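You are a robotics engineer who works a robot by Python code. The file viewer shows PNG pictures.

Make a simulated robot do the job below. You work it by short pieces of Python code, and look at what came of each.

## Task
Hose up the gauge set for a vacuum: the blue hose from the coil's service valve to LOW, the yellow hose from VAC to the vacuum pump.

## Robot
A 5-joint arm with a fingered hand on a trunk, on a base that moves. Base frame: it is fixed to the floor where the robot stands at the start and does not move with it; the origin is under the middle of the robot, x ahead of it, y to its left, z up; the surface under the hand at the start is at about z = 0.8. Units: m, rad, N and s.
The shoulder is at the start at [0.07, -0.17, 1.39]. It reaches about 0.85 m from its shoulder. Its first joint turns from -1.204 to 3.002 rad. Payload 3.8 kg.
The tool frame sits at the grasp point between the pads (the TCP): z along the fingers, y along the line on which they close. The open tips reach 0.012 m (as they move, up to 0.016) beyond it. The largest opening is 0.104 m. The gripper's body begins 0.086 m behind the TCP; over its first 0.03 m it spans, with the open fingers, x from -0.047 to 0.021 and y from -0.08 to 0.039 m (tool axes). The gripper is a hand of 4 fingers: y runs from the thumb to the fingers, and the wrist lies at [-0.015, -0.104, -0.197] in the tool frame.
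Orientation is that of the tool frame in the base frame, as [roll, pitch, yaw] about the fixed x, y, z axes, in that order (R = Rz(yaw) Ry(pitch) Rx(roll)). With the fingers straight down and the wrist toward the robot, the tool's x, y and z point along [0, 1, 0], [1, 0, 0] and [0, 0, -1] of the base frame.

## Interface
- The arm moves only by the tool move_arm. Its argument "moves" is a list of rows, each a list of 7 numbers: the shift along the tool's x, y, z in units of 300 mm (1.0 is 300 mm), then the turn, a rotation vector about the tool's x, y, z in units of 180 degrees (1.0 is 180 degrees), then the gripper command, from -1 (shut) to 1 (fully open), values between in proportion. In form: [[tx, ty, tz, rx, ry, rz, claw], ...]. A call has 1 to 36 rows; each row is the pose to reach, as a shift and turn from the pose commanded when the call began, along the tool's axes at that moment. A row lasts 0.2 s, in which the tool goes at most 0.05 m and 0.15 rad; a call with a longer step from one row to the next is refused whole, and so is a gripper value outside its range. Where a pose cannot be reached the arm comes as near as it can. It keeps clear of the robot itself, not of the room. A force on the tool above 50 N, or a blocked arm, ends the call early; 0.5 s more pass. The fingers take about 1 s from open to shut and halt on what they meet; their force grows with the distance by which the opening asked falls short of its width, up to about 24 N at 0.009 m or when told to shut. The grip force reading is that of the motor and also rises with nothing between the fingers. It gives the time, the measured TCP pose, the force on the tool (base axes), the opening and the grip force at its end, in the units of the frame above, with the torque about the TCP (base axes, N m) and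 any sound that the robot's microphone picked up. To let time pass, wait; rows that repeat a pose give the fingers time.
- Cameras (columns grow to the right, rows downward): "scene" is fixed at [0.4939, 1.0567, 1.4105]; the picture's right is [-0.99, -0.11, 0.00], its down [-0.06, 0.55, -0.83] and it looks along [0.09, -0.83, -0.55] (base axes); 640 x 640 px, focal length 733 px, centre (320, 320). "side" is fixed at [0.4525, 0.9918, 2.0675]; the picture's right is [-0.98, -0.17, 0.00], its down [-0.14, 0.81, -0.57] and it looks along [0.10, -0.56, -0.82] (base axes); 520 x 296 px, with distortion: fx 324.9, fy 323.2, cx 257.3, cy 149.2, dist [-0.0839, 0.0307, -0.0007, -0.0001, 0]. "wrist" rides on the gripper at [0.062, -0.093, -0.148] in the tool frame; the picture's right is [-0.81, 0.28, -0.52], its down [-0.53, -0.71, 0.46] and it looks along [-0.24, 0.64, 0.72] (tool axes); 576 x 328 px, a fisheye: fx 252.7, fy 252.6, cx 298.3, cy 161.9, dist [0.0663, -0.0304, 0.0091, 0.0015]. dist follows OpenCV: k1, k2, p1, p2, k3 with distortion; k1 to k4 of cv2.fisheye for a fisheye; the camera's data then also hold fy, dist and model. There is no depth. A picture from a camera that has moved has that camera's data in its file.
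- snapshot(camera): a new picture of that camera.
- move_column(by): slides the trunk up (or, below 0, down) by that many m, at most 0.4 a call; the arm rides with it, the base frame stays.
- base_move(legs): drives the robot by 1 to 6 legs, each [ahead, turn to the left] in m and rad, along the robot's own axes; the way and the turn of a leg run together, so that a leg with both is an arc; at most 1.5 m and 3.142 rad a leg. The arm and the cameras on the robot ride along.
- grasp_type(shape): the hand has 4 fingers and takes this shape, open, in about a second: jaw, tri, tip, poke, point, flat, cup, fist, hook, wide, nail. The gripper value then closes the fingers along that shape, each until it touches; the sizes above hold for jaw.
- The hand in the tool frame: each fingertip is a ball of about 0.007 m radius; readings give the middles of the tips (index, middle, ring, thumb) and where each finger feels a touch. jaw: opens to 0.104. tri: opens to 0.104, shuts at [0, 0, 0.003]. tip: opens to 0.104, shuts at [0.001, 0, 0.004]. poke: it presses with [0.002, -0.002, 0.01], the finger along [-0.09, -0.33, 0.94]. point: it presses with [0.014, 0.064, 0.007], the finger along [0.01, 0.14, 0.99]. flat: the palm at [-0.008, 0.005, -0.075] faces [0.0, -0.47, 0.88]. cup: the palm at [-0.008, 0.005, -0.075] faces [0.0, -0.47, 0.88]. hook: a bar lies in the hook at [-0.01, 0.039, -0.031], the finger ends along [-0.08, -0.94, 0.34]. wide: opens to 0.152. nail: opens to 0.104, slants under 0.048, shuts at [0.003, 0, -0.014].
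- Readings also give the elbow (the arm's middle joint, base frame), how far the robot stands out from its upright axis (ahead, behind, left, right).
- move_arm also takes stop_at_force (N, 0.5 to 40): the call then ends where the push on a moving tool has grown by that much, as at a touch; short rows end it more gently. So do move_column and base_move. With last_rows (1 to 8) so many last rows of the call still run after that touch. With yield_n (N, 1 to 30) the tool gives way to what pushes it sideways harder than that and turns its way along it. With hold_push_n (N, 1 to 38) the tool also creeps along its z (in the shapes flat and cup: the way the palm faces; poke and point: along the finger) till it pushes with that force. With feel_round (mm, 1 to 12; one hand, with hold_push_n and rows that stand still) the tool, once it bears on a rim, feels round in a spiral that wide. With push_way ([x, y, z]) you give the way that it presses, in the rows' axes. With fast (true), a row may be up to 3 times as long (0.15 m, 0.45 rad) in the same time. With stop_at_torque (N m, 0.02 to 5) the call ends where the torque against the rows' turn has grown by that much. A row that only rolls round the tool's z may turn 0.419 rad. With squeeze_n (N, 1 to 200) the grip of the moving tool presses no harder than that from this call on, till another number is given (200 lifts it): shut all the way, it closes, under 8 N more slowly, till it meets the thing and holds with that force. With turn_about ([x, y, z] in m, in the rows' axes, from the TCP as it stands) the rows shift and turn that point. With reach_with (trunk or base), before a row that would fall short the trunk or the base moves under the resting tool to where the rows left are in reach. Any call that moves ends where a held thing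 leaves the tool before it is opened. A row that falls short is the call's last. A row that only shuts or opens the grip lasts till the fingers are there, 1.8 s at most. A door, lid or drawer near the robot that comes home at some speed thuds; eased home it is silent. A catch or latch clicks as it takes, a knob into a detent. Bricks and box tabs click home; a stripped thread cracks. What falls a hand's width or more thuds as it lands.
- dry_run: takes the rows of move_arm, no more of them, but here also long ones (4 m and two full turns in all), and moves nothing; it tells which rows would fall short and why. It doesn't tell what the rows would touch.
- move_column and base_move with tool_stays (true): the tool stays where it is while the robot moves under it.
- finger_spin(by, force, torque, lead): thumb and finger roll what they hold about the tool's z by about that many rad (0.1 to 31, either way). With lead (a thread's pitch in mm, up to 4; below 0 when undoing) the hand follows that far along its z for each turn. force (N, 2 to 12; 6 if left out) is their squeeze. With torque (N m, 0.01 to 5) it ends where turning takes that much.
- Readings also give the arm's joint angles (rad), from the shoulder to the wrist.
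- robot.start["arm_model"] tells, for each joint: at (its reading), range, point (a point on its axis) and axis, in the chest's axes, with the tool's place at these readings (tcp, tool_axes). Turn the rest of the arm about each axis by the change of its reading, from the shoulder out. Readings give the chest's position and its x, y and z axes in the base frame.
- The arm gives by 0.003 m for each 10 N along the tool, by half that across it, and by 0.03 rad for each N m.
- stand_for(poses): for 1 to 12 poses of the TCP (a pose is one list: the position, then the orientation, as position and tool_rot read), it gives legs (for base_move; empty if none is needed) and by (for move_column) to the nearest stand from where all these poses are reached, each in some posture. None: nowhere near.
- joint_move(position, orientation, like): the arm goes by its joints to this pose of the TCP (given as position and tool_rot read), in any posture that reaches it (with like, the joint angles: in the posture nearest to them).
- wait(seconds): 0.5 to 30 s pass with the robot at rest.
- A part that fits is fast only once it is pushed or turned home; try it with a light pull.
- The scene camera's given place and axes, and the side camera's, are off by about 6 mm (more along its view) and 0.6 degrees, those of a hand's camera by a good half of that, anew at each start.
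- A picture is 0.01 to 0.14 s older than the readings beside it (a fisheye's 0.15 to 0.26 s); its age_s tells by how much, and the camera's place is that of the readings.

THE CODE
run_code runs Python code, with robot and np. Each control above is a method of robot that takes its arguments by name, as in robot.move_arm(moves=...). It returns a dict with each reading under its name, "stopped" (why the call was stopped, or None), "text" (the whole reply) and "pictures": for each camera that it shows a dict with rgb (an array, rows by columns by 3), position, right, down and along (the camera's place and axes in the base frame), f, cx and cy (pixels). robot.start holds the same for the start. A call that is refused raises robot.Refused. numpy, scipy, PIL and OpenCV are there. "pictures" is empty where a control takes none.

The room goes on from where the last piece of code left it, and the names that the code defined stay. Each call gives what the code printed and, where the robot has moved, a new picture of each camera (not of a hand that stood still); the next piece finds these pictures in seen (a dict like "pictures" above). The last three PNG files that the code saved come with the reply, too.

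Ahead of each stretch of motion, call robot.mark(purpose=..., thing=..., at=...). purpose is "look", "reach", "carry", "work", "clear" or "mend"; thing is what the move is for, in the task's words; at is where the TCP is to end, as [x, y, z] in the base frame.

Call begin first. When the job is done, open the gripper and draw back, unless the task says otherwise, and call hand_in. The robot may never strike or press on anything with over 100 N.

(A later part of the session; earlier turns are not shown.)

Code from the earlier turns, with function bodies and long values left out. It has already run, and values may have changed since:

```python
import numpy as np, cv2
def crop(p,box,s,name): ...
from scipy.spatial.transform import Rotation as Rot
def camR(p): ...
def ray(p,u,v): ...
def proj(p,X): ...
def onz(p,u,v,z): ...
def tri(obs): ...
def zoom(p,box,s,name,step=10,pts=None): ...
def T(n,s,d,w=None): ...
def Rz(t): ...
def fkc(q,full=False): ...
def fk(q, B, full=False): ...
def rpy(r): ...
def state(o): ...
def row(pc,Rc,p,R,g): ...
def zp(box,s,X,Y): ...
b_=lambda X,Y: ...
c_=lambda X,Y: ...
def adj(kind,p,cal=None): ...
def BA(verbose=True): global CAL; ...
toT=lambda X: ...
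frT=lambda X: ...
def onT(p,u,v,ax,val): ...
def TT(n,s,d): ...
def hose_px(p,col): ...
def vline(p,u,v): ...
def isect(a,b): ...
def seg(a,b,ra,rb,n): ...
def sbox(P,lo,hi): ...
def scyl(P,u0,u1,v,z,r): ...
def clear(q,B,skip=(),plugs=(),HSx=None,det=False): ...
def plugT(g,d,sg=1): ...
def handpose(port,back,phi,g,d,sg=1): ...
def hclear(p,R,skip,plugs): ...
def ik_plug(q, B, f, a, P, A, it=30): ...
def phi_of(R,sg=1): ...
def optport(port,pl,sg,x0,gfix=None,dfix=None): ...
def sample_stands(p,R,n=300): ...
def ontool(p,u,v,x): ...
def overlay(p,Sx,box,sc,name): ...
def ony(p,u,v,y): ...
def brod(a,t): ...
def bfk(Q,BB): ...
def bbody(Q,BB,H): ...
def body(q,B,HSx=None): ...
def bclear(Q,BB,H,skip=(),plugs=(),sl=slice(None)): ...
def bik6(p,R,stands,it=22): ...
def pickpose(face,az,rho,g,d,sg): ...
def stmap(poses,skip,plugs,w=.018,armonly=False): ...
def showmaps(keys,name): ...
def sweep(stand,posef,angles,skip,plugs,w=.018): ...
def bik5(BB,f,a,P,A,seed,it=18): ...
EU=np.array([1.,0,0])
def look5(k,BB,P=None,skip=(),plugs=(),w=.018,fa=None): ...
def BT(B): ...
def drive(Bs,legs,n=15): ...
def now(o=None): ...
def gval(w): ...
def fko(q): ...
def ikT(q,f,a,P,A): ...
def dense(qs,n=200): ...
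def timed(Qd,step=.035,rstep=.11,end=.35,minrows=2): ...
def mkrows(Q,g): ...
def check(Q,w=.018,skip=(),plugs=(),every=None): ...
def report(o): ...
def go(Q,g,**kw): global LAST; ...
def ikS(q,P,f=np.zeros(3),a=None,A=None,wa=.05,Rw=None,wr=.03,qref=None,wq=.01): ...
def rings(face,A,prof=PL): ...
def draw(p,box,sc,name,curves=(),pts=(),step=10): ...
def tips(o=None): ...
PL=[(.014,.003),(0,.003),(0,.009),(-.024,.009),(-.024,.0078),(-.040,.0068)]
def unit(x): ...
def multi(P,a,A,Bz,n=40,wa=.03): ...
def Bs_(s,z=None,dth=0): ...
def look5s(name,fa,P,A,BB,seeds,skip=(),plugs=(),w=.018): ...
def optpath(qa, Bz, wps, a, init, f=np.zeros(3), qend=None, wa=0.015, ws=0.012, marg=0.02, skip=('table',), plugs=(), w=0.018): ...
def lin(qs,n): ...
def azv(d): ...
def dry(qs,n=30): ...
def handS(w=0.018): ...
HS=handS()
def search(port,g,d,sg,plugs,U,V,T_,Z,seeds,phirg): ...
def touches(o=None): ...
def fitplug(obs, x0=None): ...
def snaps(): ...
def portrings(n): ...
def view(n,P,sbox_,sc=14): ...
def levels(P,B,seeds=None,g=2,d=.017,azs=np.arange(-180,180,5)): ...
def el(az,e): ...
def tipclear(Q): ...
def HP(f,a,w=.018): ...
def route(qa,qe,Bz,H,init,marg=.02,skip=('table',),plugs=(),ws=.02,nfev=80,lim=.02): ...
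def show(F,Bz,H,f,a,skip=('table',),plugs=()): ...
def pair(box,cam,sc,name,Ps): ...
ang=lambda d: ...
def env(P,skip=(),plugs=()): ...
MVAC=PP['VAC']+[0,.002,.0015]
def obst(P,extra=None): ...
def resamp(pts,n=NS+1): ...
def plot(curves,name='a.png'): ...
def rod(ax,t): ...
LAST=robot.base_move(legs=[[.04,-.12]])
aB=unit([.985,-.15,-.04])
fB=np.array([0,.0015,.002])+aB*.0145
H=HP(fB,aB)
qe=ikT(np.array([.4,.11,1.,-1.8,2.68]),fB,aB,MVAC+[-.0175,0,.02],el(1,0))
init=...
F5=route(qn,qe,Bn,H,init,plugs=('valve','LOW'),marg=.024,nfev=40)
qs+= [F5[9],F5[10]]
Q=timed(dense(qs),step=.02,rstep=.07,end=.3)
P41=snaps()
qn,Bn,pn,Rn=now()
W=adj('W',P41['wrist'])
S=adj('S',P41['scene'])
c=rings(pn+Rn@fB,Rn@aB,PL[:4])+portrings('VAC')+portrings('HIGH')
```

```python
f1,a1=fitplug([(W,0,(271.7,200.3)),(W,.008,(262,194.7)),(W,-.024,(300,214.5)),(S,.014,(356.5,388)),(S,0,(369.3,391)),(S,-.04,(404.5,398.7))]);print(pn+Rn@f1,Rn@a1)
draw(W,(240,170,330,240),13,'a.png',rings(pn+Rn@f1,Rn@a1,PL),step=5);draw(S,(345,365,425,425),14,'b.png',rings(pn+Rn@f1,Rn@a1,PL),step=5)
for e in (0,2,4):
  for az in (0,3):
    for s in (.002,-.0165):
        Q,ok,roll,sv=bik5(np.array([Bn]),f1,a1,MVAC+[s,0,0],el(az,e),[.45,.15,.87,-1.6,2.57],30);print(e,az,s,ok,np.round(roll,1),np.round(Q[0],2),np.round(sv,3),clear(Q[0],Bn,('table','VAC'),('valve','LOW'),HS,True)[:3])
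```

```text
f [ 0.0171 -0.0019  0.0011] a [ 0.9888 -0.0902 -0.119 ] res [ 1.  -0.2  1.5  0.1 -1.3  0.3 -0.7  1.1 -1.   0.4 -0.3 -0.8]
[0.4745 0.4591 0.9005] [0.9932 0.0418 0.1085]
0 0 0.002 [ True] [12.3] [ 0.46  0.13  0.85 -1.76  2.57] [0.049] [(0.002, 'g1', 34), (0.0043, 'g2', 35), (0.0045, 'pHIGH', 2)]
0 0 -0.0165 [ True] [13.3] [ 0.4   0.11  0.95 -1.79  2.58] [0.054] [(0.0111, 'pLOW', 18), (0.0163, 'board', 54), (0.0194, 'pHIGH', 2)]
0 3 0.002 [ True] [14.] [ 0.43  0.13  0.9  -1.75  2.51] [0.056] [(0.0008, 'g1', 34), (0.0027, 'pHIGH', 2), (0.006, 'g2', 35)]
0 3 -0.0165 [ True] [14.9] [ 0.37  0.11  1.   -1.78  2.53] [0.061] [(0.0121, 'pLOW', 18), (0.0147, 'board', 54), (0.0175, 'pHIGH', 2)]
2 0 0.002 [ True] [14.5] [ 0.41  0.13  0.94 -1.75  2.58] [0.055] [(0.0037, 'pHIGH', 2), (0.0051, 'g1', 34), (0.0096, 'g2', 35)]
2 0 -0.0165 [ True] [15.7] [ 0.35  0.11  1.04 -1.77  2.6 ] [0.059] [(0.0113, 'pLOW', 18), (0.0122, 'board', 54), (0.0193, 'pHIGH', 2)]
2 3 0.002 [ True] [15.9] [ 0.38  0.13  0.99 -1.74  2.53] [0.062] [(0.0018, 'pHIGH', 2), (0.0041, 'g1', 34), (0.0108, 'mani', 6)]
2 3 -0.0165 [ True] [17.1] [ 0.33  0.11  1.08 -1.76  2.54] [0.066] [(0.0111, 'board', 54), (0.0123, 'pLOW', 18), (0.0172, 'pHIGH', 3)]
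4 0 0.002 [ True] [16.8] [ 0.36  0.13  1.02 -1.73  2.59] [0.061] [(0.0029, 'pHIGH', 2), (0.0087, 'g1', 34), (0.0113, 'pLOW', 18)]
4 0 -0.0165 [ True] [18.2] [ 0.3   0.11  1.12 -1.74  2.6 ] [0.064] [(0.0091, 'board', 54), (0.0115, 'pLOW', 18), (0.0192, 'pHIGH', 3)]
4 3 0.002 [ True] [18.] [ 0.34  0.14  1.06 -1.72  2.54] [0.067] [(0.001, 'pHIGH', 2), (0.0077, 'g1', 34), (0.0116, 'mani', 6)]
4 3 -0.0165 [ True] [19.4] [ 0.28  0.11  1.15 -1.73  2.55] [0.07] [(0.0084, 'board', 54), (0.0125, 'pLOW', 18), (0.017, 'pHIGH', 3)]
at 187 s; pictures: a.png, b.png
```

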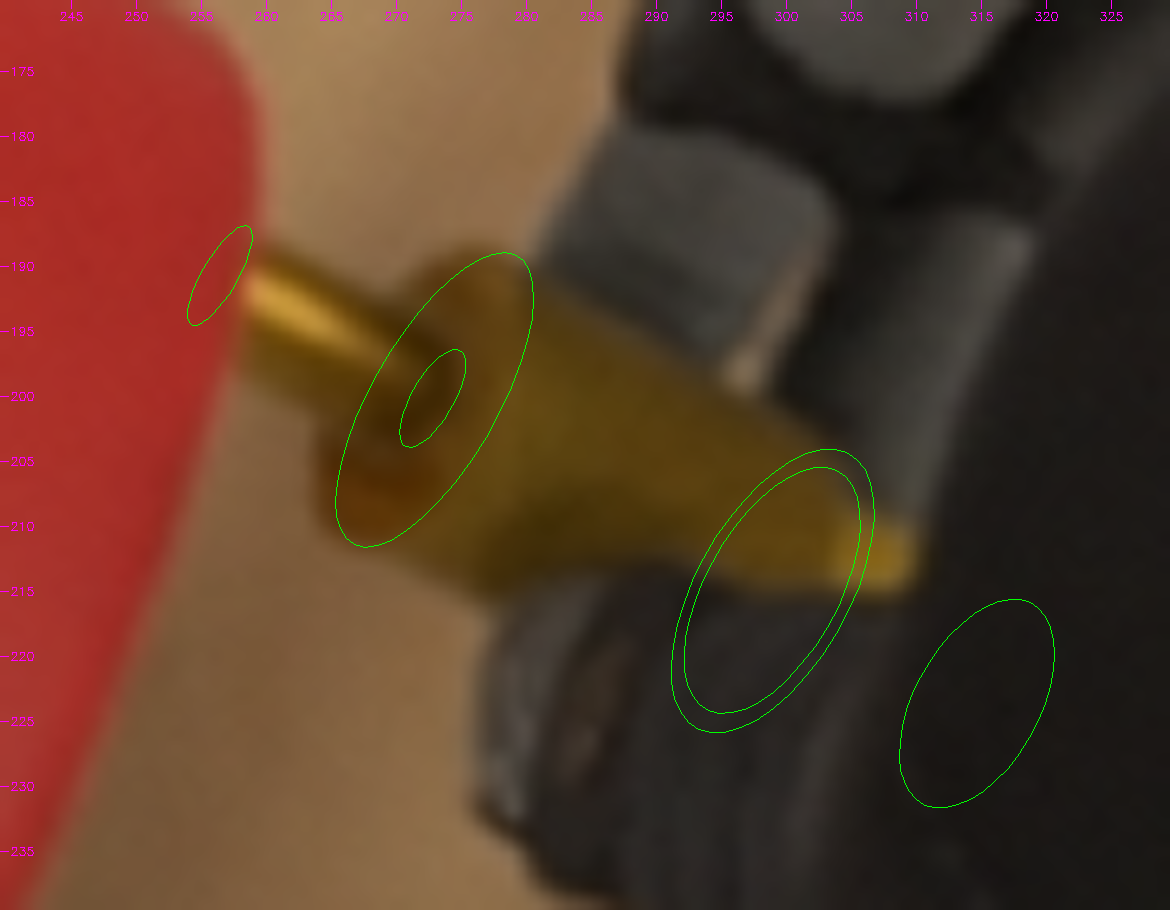

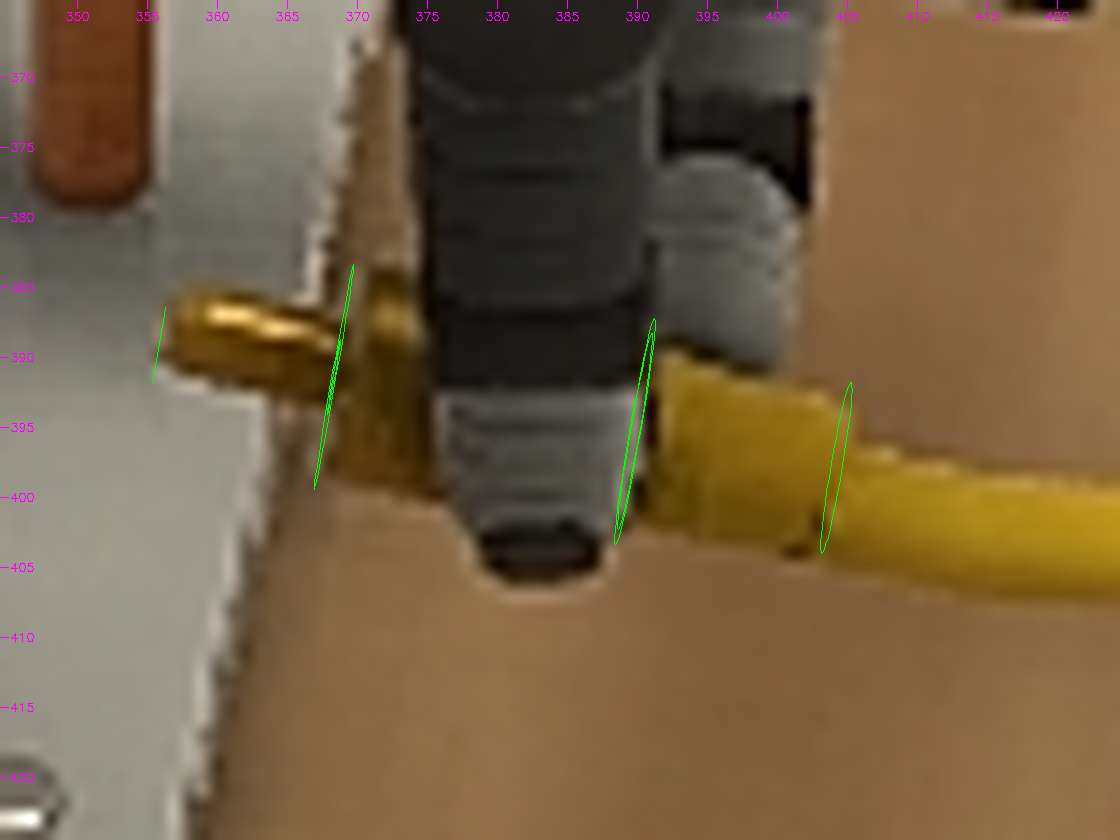

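```python
fB,aB=f1,a1;H=HP(fB,aB);MVAC=np.array([.4808,.5458,.8712])
qe=ikT(np.array([.35,.11,1.1,-1.85,2.6]),fB,aB,MVAC+[-.018,0,.017],el(0,2));print(qe)
F6=route(qn,qe,Bn,H,lin([qn,qe],6)[1:-1],plugs=('valve','LOW'),marg=.02,nfev=40);show(F6,Bn,H,fB,aB,plugs=('valve','LOW'))
Q=timed(dense(F6),step=.011,rstep=.05,end=.35);print(len(Q))
go(Q,-1)
P42=snaps();qn,Bn,pn,Rn=now();W=adj('W',P42['wrist']);S=adj('S',P42['scene'])
c=rings(pn+Rn@fB,Rn@aB,PL)+rings(MVAC,-EU,[(0,.01),(0,.004),(-.018,.01)])
draw(W,(220,150,330,250),11,'a.png',c,step=5);draw(S,(320,420,430,510),11,'b.png',c,step=5)
```

```text
[ 0.3355  0.1076  1.1227 -1.841   2.5981]
   [0.473 0.46  0.9  ] [ 0.11  0.21  1.44 -1.94  2.57] a [0.99 0.04 0.11] z [-0.02  0.21 -0.98] [(0.0193, 'mani', 49), (0.0195, 'board', 43)]
   [0.468 0.48  0.898] [ 0.15  0.18  1.39 -1.93  2.57] a [1.   0.04 0.09] z [-0.04  0.23 -0.97] [(0.0177, 'board', 43), (0.0185, 'mani', 49)]
   [0.468 0.505 0.902] [ 0.21  0.16  1.34 -1.92  2.57] a [1.   0.03 0.08] z [-0.05  0.25 -0.97] [(0.018, 'pHIGH', 49), (0.0181, 'mani', 49)]
   [0.463 0.517 0.898] [ 0.25  0.14  1.27 -1.91  2.58] a [1.   0.02 0.05] z [-0.08  0.25 -0.97] [(0.0189, 'pHIGH', 49), (0.0207, 'board', 43)]
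   [0.449 0.526 0.887] [ 0.28  0.11  1.19 -1.9   2.58] a [1.   0.01 0.01] z [-0.11  0.23 -0.97] [(0.0155, 'board', 43), (0.0224, 'pVAC', 49)]
   [0.462 0.546 0.888] [ 0.34  0.11  1.12 -1.84  2.6 ] a [ 1.   -0.    0.03] z [-0.09  0.27 -0.96] [(0.0078, 'pVAC', 49), (0.017, 'pLOW', 18)]
min 0.007831228112528586
12
stopped: None | TCP_T [0.4444 0.5446 0.8892] F_T [ 0.2635 -0.7814 -0.1   ] M_T [-0.0789 -0.0164  0.18  ] w 0.0142 gf 24.4
fingertips: [[0.0093, 0.0128, 0.0033], [-0.0086, 0.0144, 0.0035], [-0.0247, -0.0045, -0.066], [0.0008, -0.012, 0.0007]]
touch: [[0.0096, 0.0086, 0.0029], [-0.0087, 0.0115, 0.0049], -, [0.0025, -0.0071, 0.0024]]
joint angles: [0.335, 0.108, 0.0, 1.122, 0.0, -1.841, 2.597]
joints allow a turn about the tool's z of: [0.0, 0.0]
err mm [-1.3615 -0.0251 -1.32  ] rot deg [-0.1127 -0.006   0.0801]
at 189 s; pictures: scene, wrist, side, a.png, b.png
```

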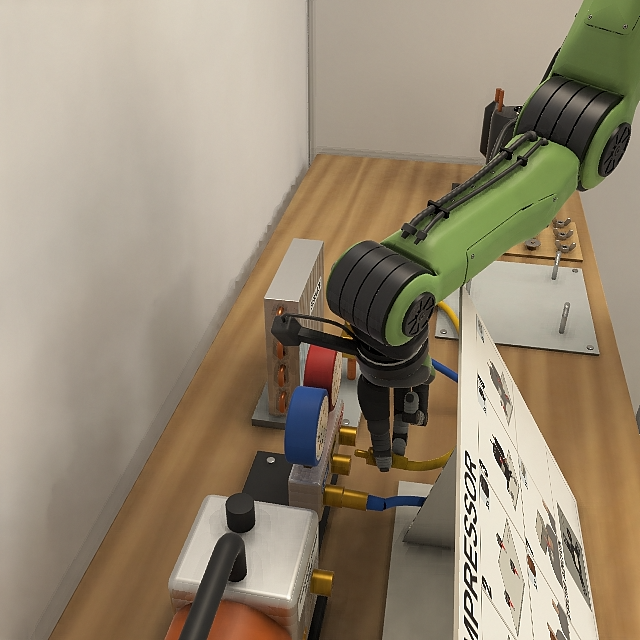

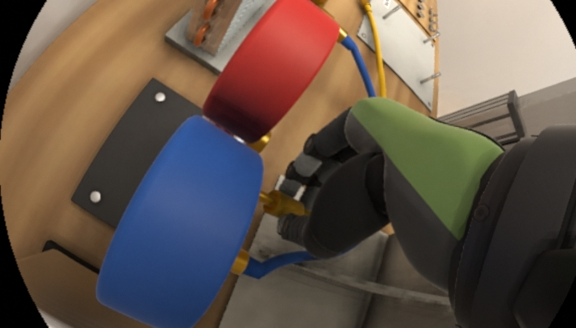

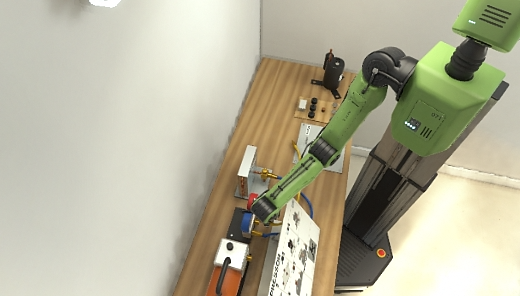

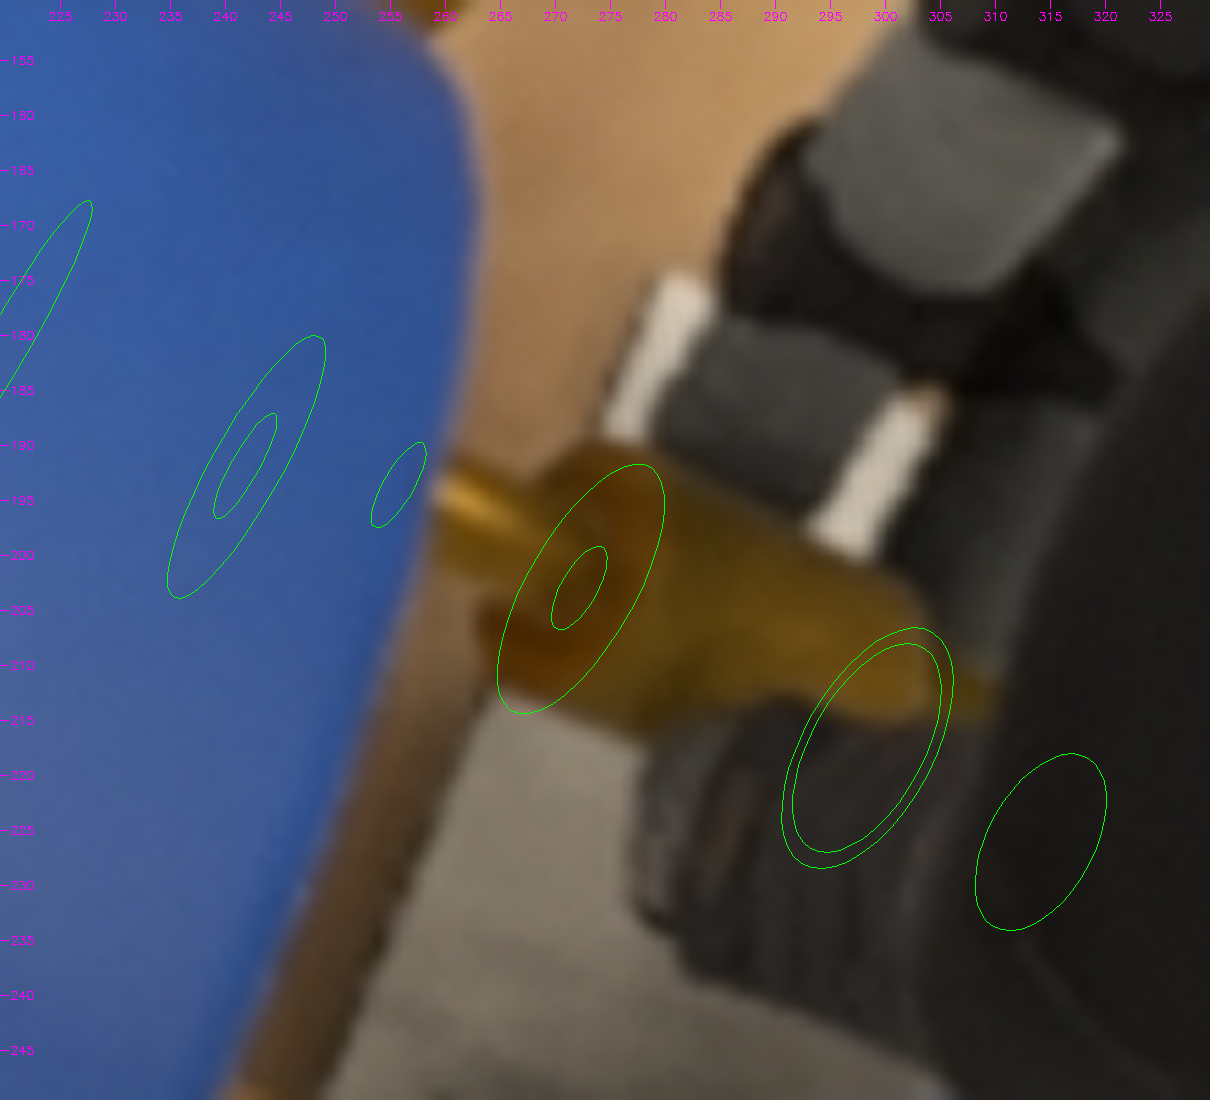

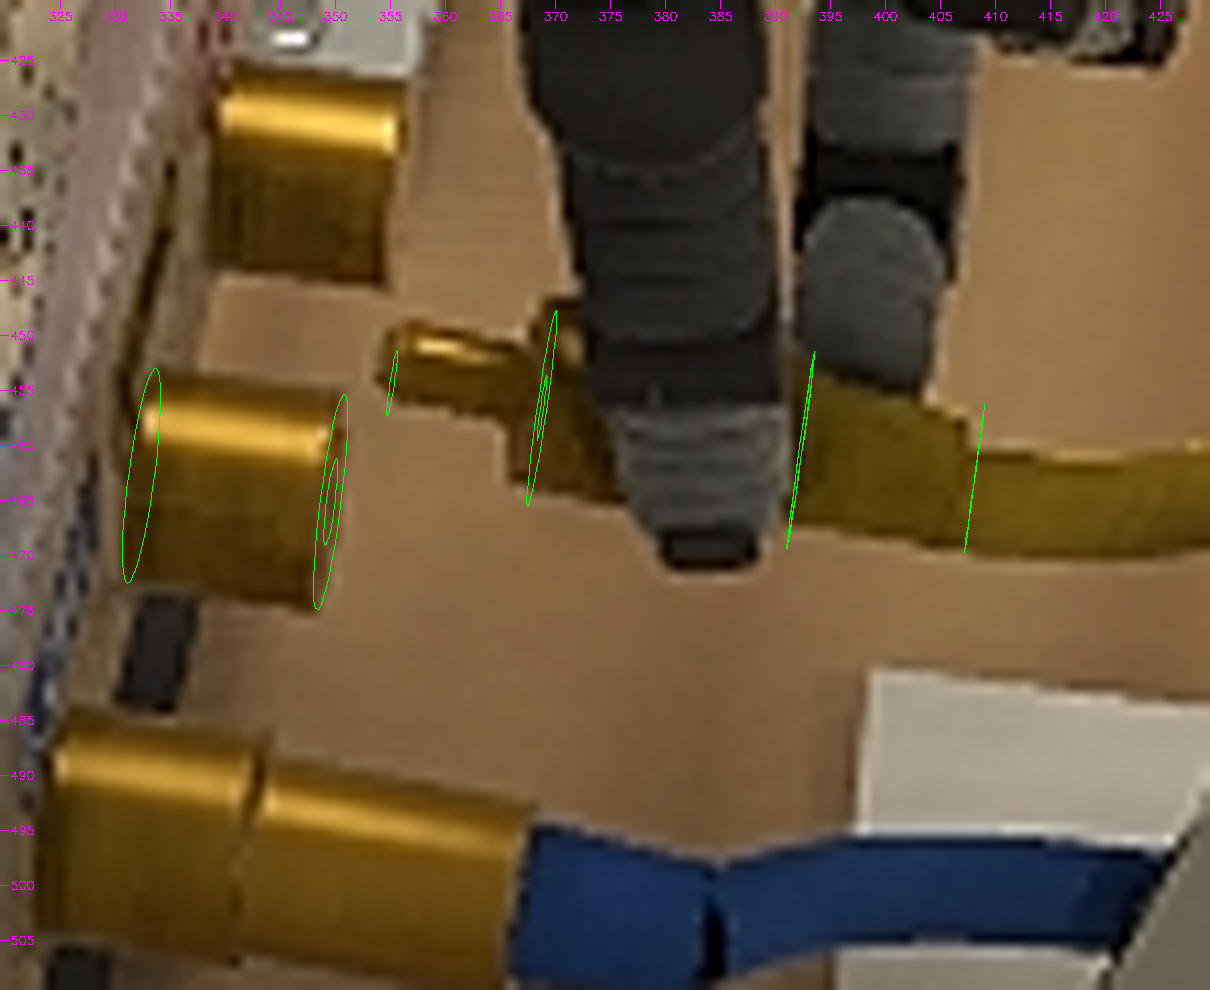

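```python
cH=rings(MVAC-[0,.0445,0],-EU,[(0,.01)]);cL=rings(MVAC+[0,.0447,0],EU,[(-.024,.009),(-.04,.0068)])
draw(W,(240,120,290,165),18,'a.png',cH,step=5);draw(W,(220,235,280,290),16,'b.png',cL,step=5)
f1,a1=fitplug([(W,0,(270.7,201)),(W,.009,(260,196)),(W,-.024,(298,212.7)),(S,.014,(354,452.5)),(S,0,(367.3,455)),(S,-.04,(407.3,463.3))]);print(pn+Rn@(f1+a1*.014),Rn@a1)
```

```text
f [ 0.0184 -0.0012  0.0004] a [ 0.9666 -0.1827 -0.1798] res [ 0.6 -0.1  0.9 -0.3 -1.3  0.6 -0.   0.7  0.3  0.5 -0.7 -1.1]
[0.4766 0.5459 0.8889] [0.9899 0.0755 0.1197]
at 189 s; pictures: a.png, b.png
```

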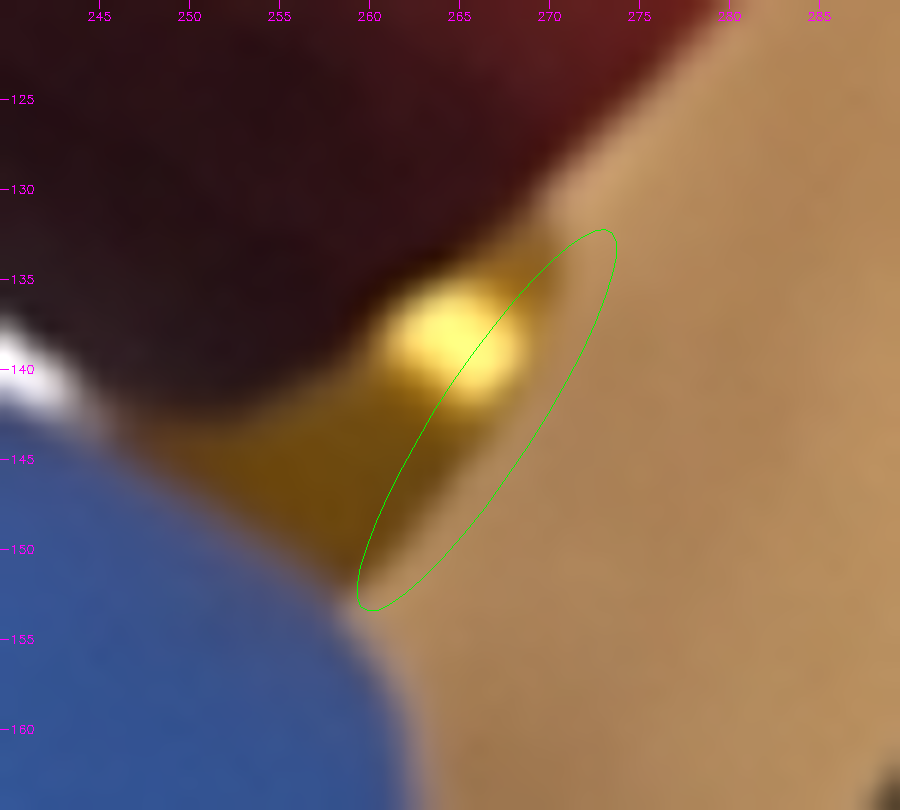

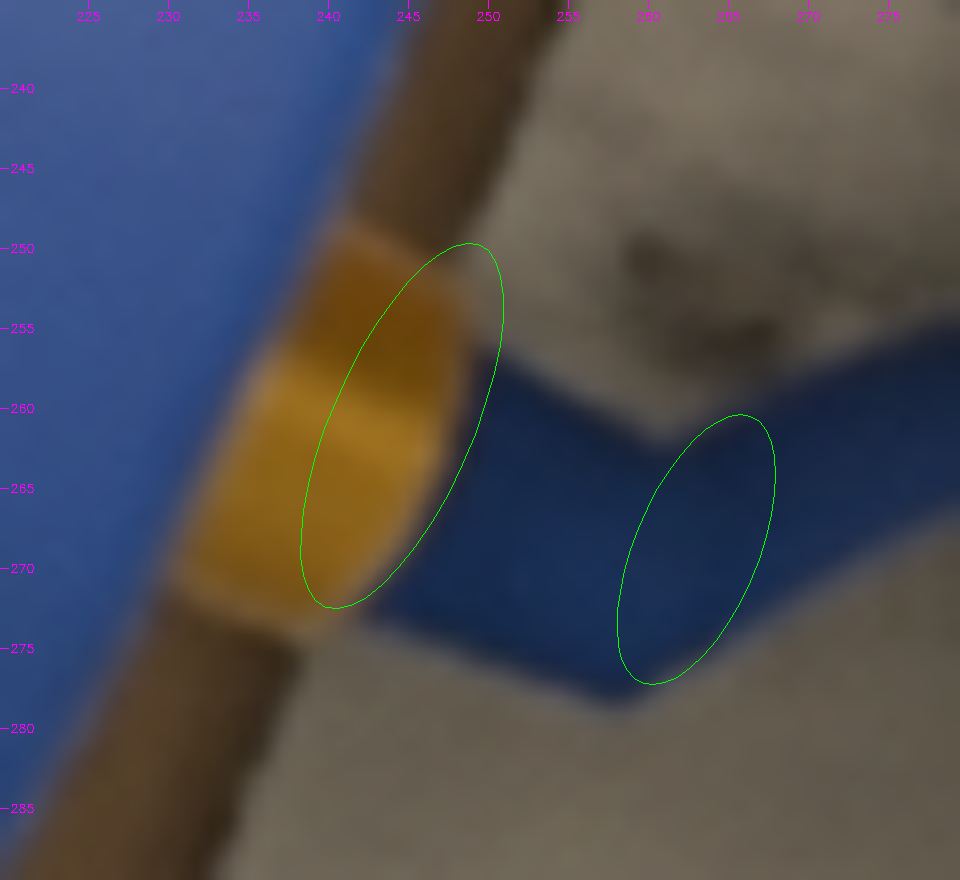

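```python
fB,aB=f1,a1;tB=fB+aB*.014;aN=unit([.985,-.15,-.095]);MV2=np.array([.4813,.5466,.8725])
q1=ikT(qn,tB,aN,MV2+[-.004,0,.008],EU);q2=ikT(q1,tB,aN,MV2+[-.003,0,0],EU)
cB=fB-aB*.018
q3=ikT(q2,cB,aN,MV2+[-.018+.002,0,0],EU)
for q in (q1,q2,q3):print(np.round(q,2),np.round(fko(q)[0],4),np.round(fko(q)[1]@aB,3),clear(q,Bn,('table','VAC'),('valve','LOW'),HS,True))
Q=timed(dense([qn,q1,q2]),step=.005,rstep=.03,end=.4);go(Q,-1,stop_at_force=5)
P43=snaps();qn,Bn,pn,Rn=now();W=adj('W',P43['wrist']);S=adj('S',P43['scene'])
c=rings(pn+Rn@fB,Rn@aB,PL)+rings(MV2,-EU,[(0,.01),(0,.004),(-.018,.01)])
draw(W,(220,120,330,290),6,'a.png',c+rings(MV2-[0,.0445,0],-EU,[(0,.01)])+rings(MV2+[0,.0447,0],EU,[(-.04,.0068)]),step=5);draw(S,(320,430,430,510),11,'b.png',c,step=5)
```

```text
[ 0.42  0.1   0.95 -1.83  2.66] [0.4451 0.5474 0.8817] [0.996 0.017 0.091] [(0.0106, 'pLOW', 18), (0.0209, 'board', 54), (0.0247, 'g2', 35), (0.0254, 'g1', 34)]
[ 0.43  0.1   0.9  -1.79  2.65] [0.4461 0.5474 0.8737] [0.996 0.016 0.091] [(0.0083, 'pLOW', 18), (0.0173, 'board', 54), (0.0207, 'g2', 36), (0.0229, 'g1', 34)]
[ 0.49  0.12  0.8  -1.77  2.64] [0.4649 0.548  0.8766] [0.996 0.018 0.091] [(0.0049, 'g2', 35), (0.0063, 'g1', 34), (0.0083, 'pLOW', 18), (0.0095, 'pHIGH', 1)]
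stopped: None | TCP_T [0.448  0.5496 0.874 ] F_T [ 0.7459 -0.5419  0.1   ] M_T [-0.0498 -0.004   0.2   ] w 0.0139 gf 24.3
fingertips: [[0.0093, 0.0128, 0.0033], [-0.0086, 0.0144, 0.0035], [-0.0247, -0.0045, -0.066], [0.0012, -0.0115, 0.0025]]
touch: [[0.0091, 0.0086, 0.0037], [-0.0093, 0.0099, 0.0046], -, [0.0017, -0.0072, 0.0021]]
joint angles: [0.436, 0.101, 0.0, 0.894, 0.0, -1.787, 2.656]
joints allow a turn about the tool's z of: [0.0, 0.0]
err mm [1.9013 2.1489 0.342 ] rot deg [-0.021  -0.0324 -0.2747]
at 191 s; pictures: scene, wrist, side, a.png, b.png
```

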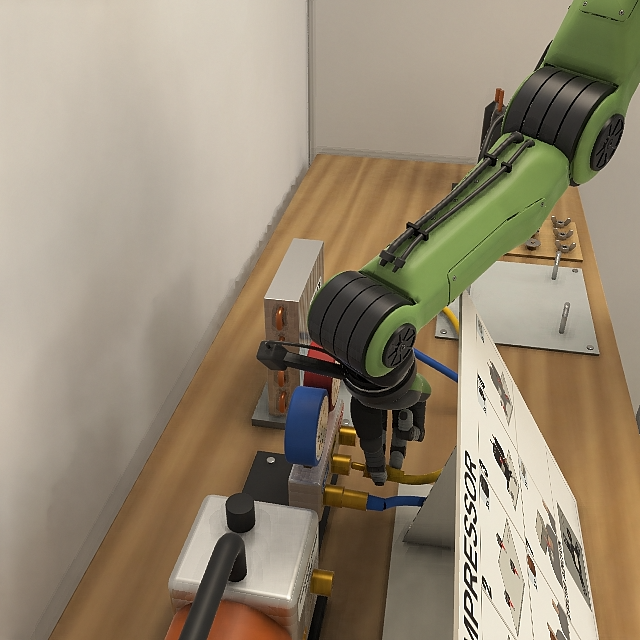

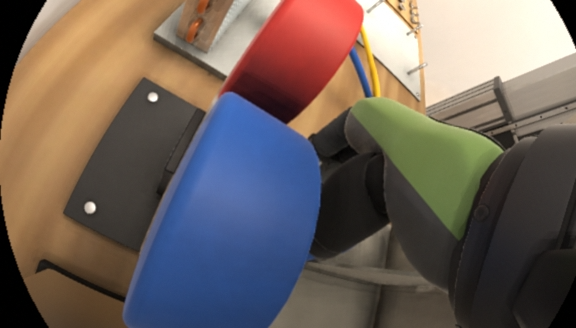

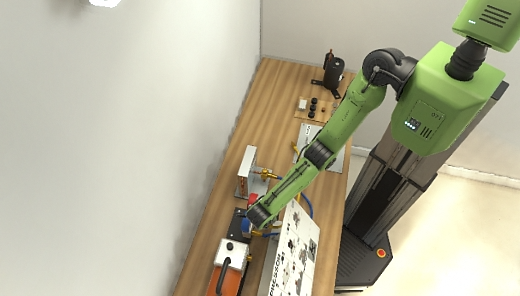

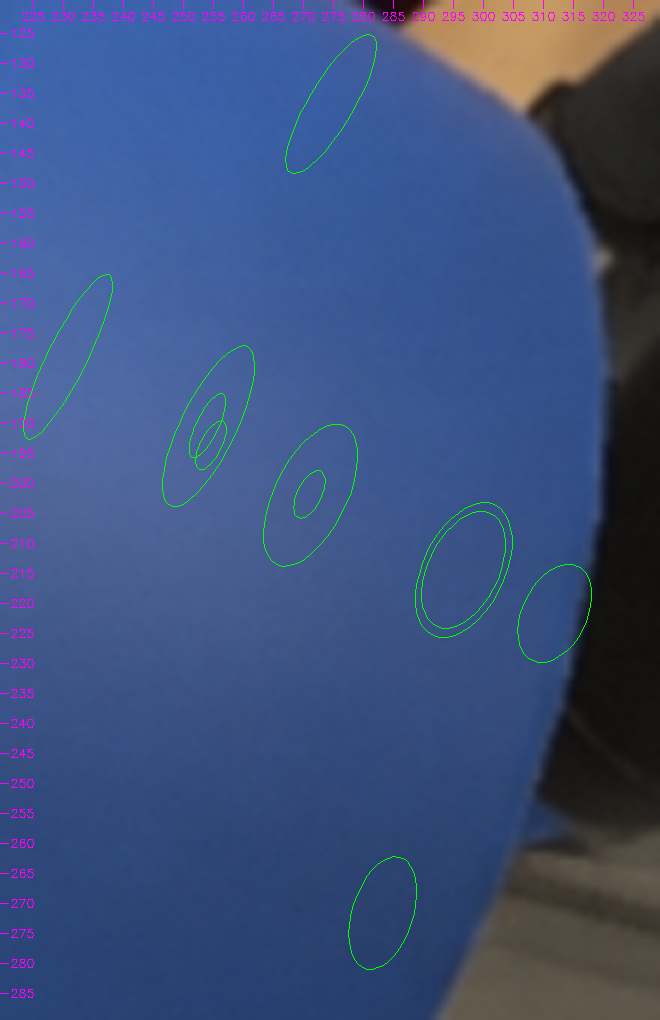

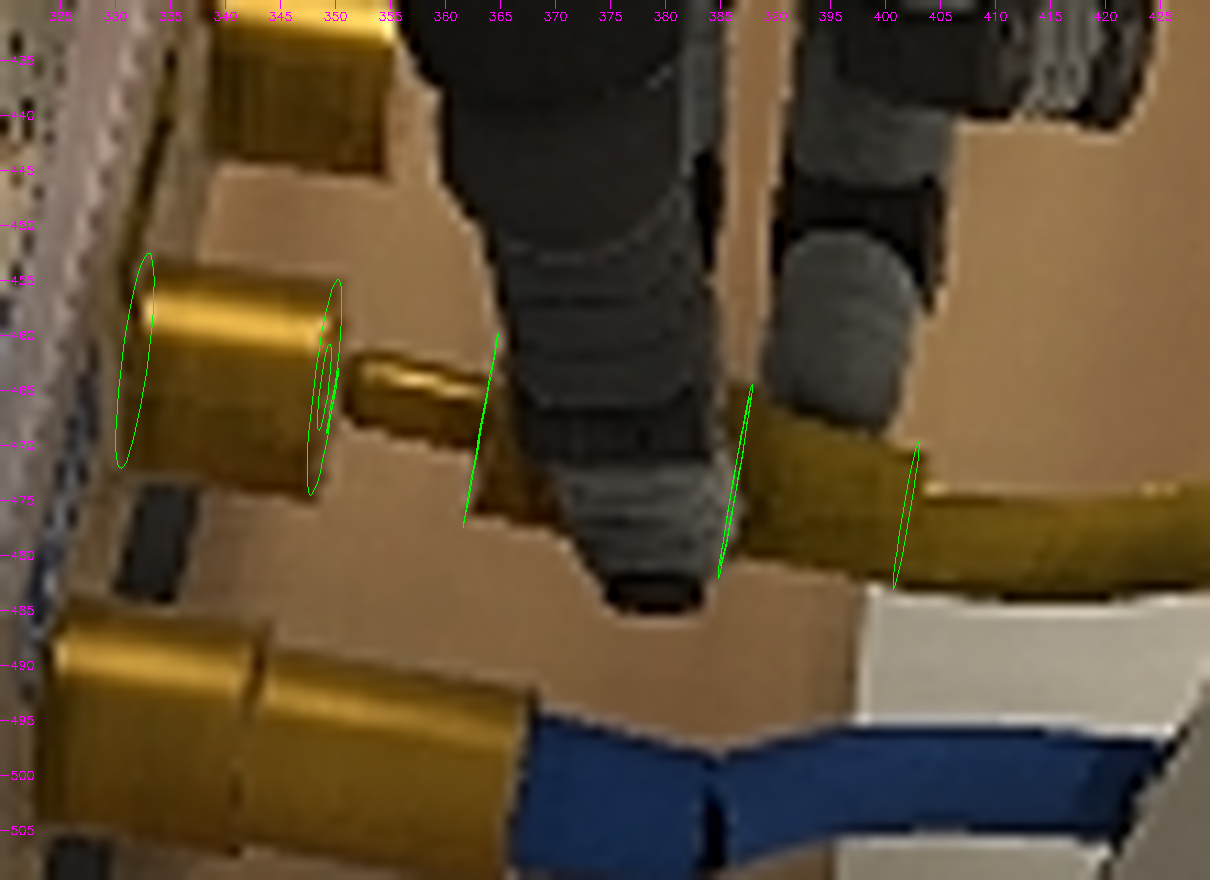

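```python
robot.mark(purpose='work',thing='yellow hose into VAC',at=[float(x) for x in frT(pn+[.016,0,.002])])
A0=Rn@aN;qs=[qn]
for d in ([.001,-.0005,-.0005],[.0055,-.0005,-.0005],[.0095,-.0005,.0012]):
    qs.append(ikT(qs[-1],np.zeros(3),aN,pn+d,A0))
go(timed(dense(qs),step=.0025,end=.5),-1,stop_at_force=6)
P44=snaps();qn,Bn,pn,Rn=now();S=adj('S',P44['scene']);draw(S,(320,430,430,510),11,'b.png',[],step=5)
```

```text
stopped: stopped in row 6: the force on the tool changed by as much as was asked; the commanded pose now lies on the row's line, as far along as the tool got | TCP_T [0.451  0.5464 0.8726] F_T [-2.4713 -1.7037 -0.7   ] M_T [-0.0407  0.0068  0.13  ] w 0.0135 gf 24.1
fingertips: [[0.0084, 0.0144, 0.0038], [-0.0086, 0.0144, 0.0035], [-0.0247, -0.0045, -0.066], [-0.0002, -0.0116, 0.0027]]
touch: [[0.0072, 0.0094, 0.0043], [-0.01, 0.01, 0.0063], -, [0.0009, -0.0066, 0.0028]]
joint angles: [0.445, 0.106, 0.0, 0.871, 0.0, -1.778, 2.655]
joints allow a turn about the tool's z of: [0.0, 0.0]
stopped in row 6: the force on the tool changed by as much as was asked; the commanded pose now lies on the row's line, as far along as the tool got
err mm [-6.4363 -2.6645 -2.6   ] rot deg [ 0.372   0.0201 -0.036 ]
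at 193 s; pictures: scene, wrist, side, b.png
```

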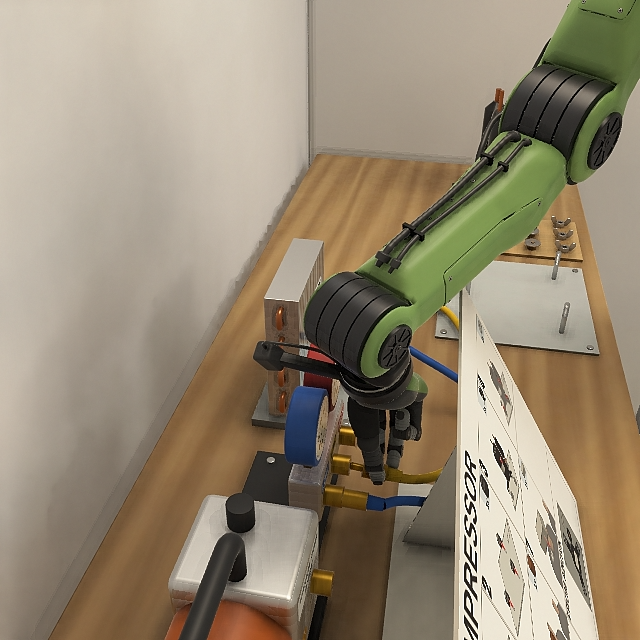

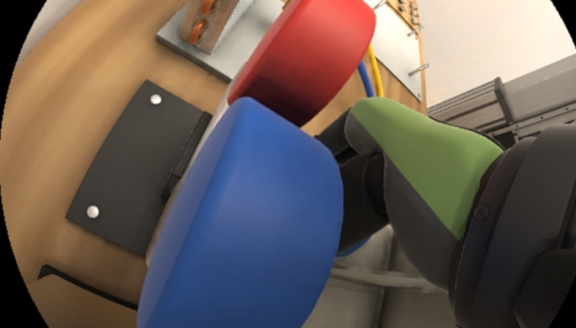

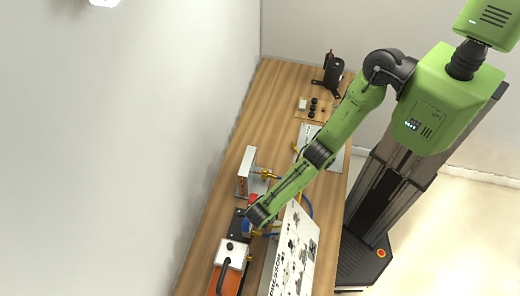

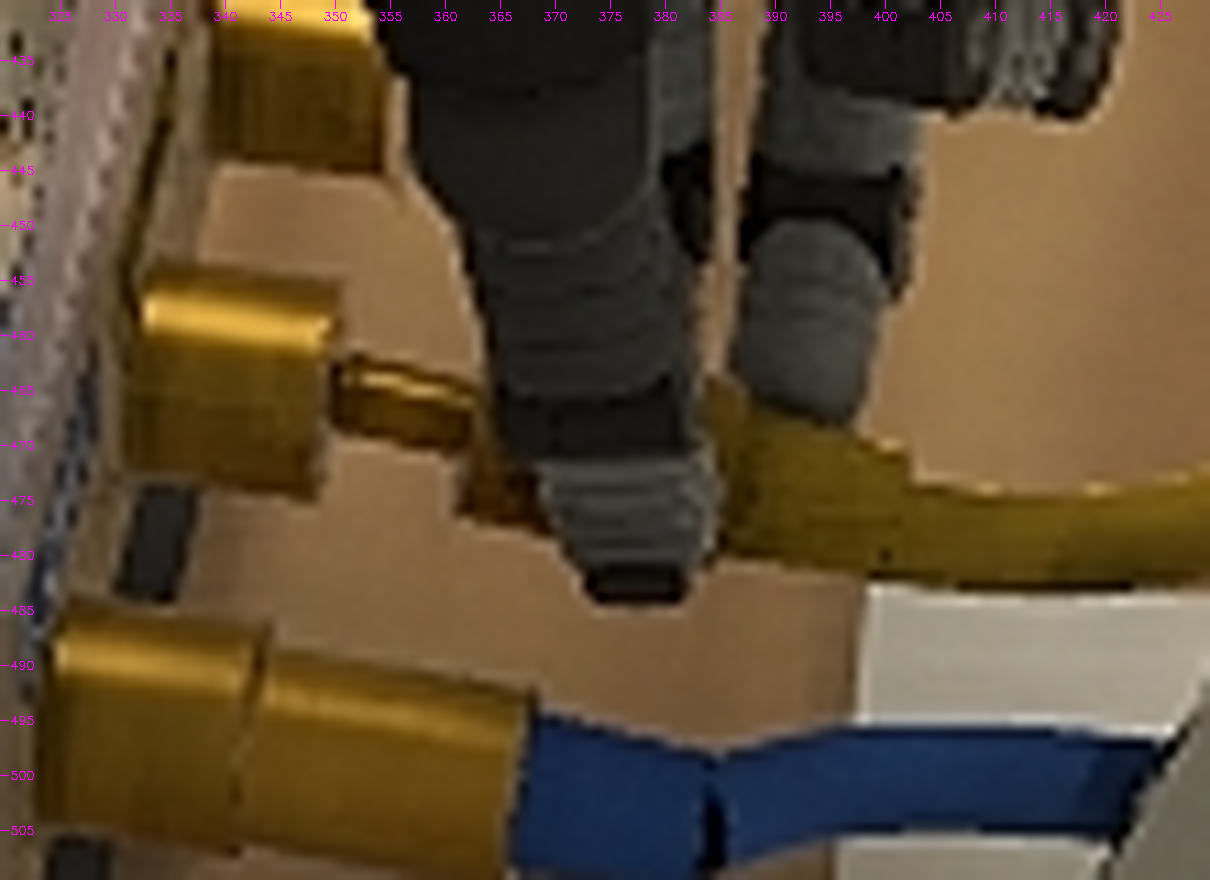

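```python
A0=Rn@aN
q1=ikT(qn,np.zeros(3),aN,pn+[-.0035,-.0005,-.0003],A0);q2=ikT(q1,np.zeros(3),aN,pn+[-.0035,-.0017,-.0011],A0)
go(np.array([q1,q2]),-1)
P45=snaps();qn,Bn,pn,Rn=now();S=adj('S',P45['scene']);draw(S,(320,440,410,500),13,'a.png',[],step=5)
A0=Rn@aN;q1=ikT(qn,np.zeros(3),aN,pn+[.0075,0,0],A0)
go(timed(dense([qn,q1]),step=.002,end=.6),-1,stop_at_force=4)
P46=snaps();qn,Bn,pn,Rn=now();S=adj('S',P46['scene']);draw(S,(320,440,410,500),13,'b.png',[],step=5)
```

```text
stopped: None | TCP_T [0.4496 0.5451 0.8719] F_T [0.3747 0.3311 0.    ] M_T [-0.0498 -0.004   0.14  ] w 0.0135 gf 24.3
fingertips: [[0.0084, 0.0144, 0.0038], [-0.0086, 0.0144, 0.0035], [-0.0247, -0.0045, -0.066], [-0.0002, -0.0116, 0.0027]]
touch: [[0.0067, 0.009, 0.0041], [-0.0097, 0.0099, 0.0056], -, [0.0018, -0.0068, 0.0033]]
joint angles: [0.438, 0.105, 0.0, 0.88, 0.0, -1.778, 2.658]
joints allow a turn about the tool's z of: [0.0, 0.0]
err mm [2.1011 0.3836 0.4   ] rot deg [ 0.0345 -0.0148 -0.0141]
stopped: stopped in row 5: the force on the tool changed by as much as was asked; the commanded pose now lies on the row's line, as far along as the tool got | TCP_T [0.4523 0.5449 0.8729] F_T [-0.7814 -0.2635  0.6   ] M_T [-0.0299 -0.0024  0.11  ] w 0.0141 gf 23.8
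fingertips: [[0.0076, 0.0128, 0.0034], [-0.0086, 0.0144, 0.0035], [-0.0247, -0.0045, -0.066], [0.0017, -0.0125, 0.0024]]
touch: [[0.0068, 0.0097, 0.0037], [-0.0103, 0.0099, 0.0074], -, [0.0021, -0.0073, 0.0029]]
joint angles: [0.454, 0.112, 0.0, 0.855, 0.0, -1.778, 2.648]
joints allow a turn about the tool's z of: [0.0, 0.0]
stopped in row 5: the force on the tool changed by as much as was asked; the commanded pose now lies on the row's line, as far along as the tool got
err mm [-4.8763 -0.1902  0.9999] rot deg [-0.2366  0.1954  0.2494]
at 195 s; pictures: scene, wrist, side, a.png, b.png
```

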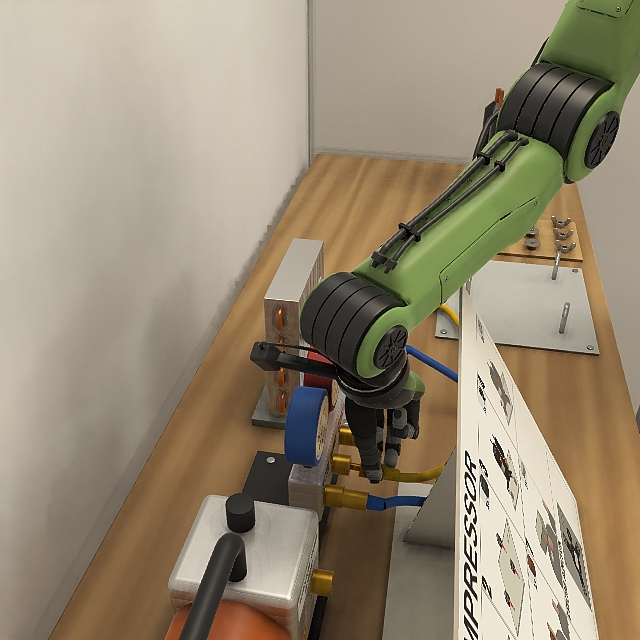

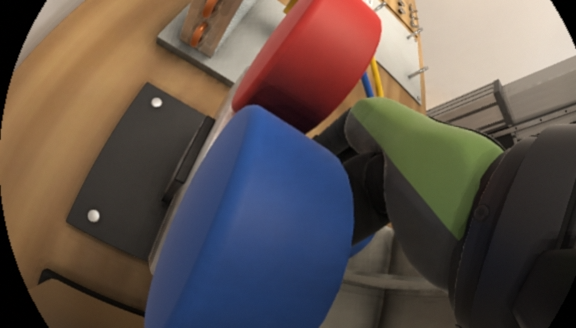

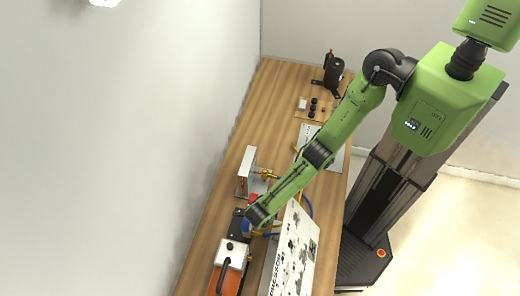

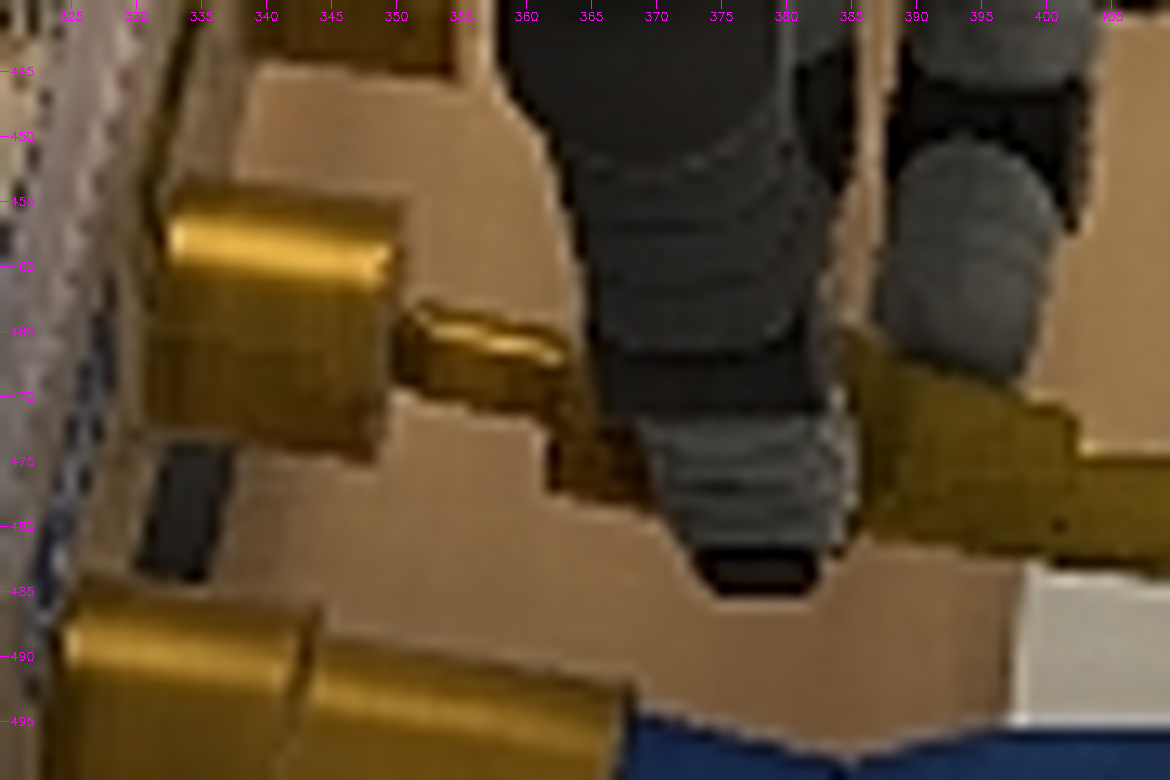

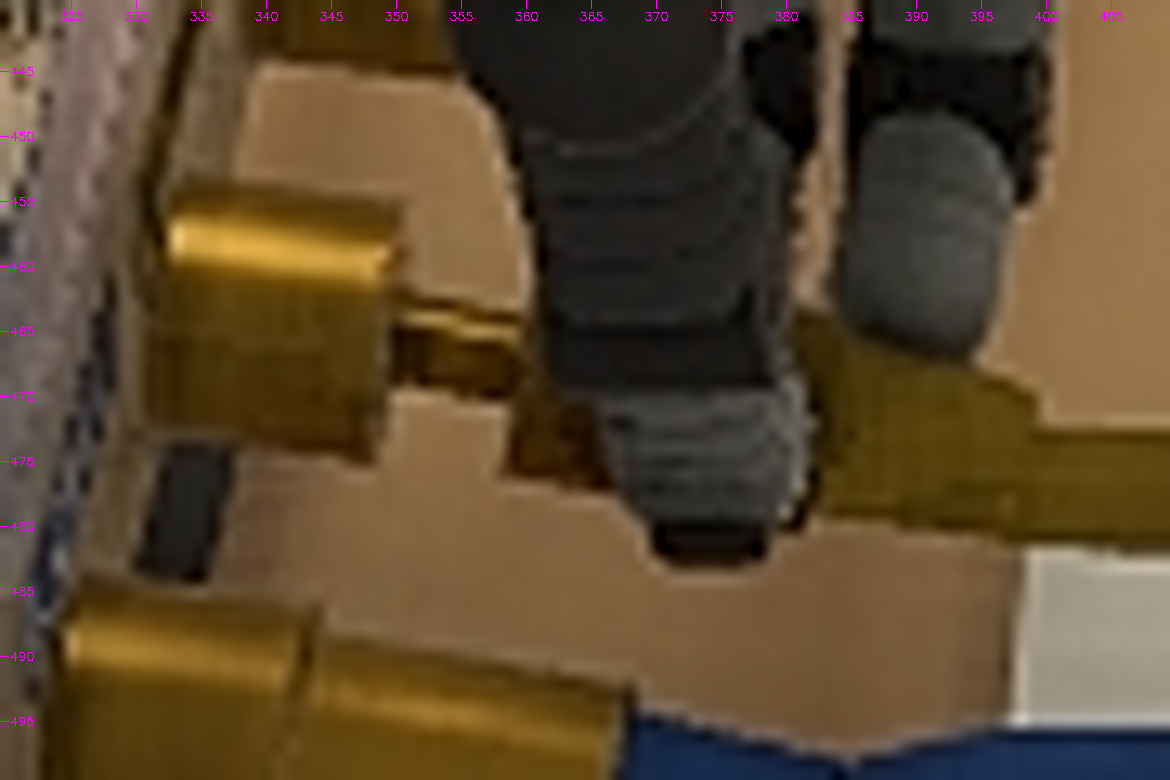

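```python
A0=Rn@aN;qs=[qn]
for d in ([.002,.0005,.0025],[.0065,.001,.003]):
    qs.append(ikT(qs[-1],np.zeros(3),aN,pn+d,A0))
go(timed(dense(qs),step=.002,end=.6),-1,stop_at_force=9)
P47=snaps();qn,Bn,pn,Rn=now();S=adj('S',P47['scene']);draw(S,(320,440,410,500),13,'b.png',[],step=5)
```

```text
stopped: None | TCP_T [0.4572 0.5464 0.875 ] F_T [-6.0403 -0.9876 -0.1   ] M_T [-0.063   0.0351  0.06  ] w 0.0136 gf 23.9
fingertips: [[0.0091, 0.0127, 0.0027], [-0.0086, 0.0144, 0.0035], [-0.0247, -0.0045, -0.066], [0.0011, -0.0109, 0.0027]]
touch: [[0.0079, 0.0097, 0.0037], [-0.01, 0.0117, 0.0077], -, [0.0018, -0.0057, 0.0032]]
joint angles: [0.473, 0.115, 0.0, 0.827, 0.0, -1.777, 2.642]
joints allow a turn about the tool's z of: [0.0, 0.0]
err mm [-1.5046  0.5055 -0.9   ] rot deg [-0.1074  0.109  -0.1228]
at 197 s; pictures: scene, wrist, side, b.png
```

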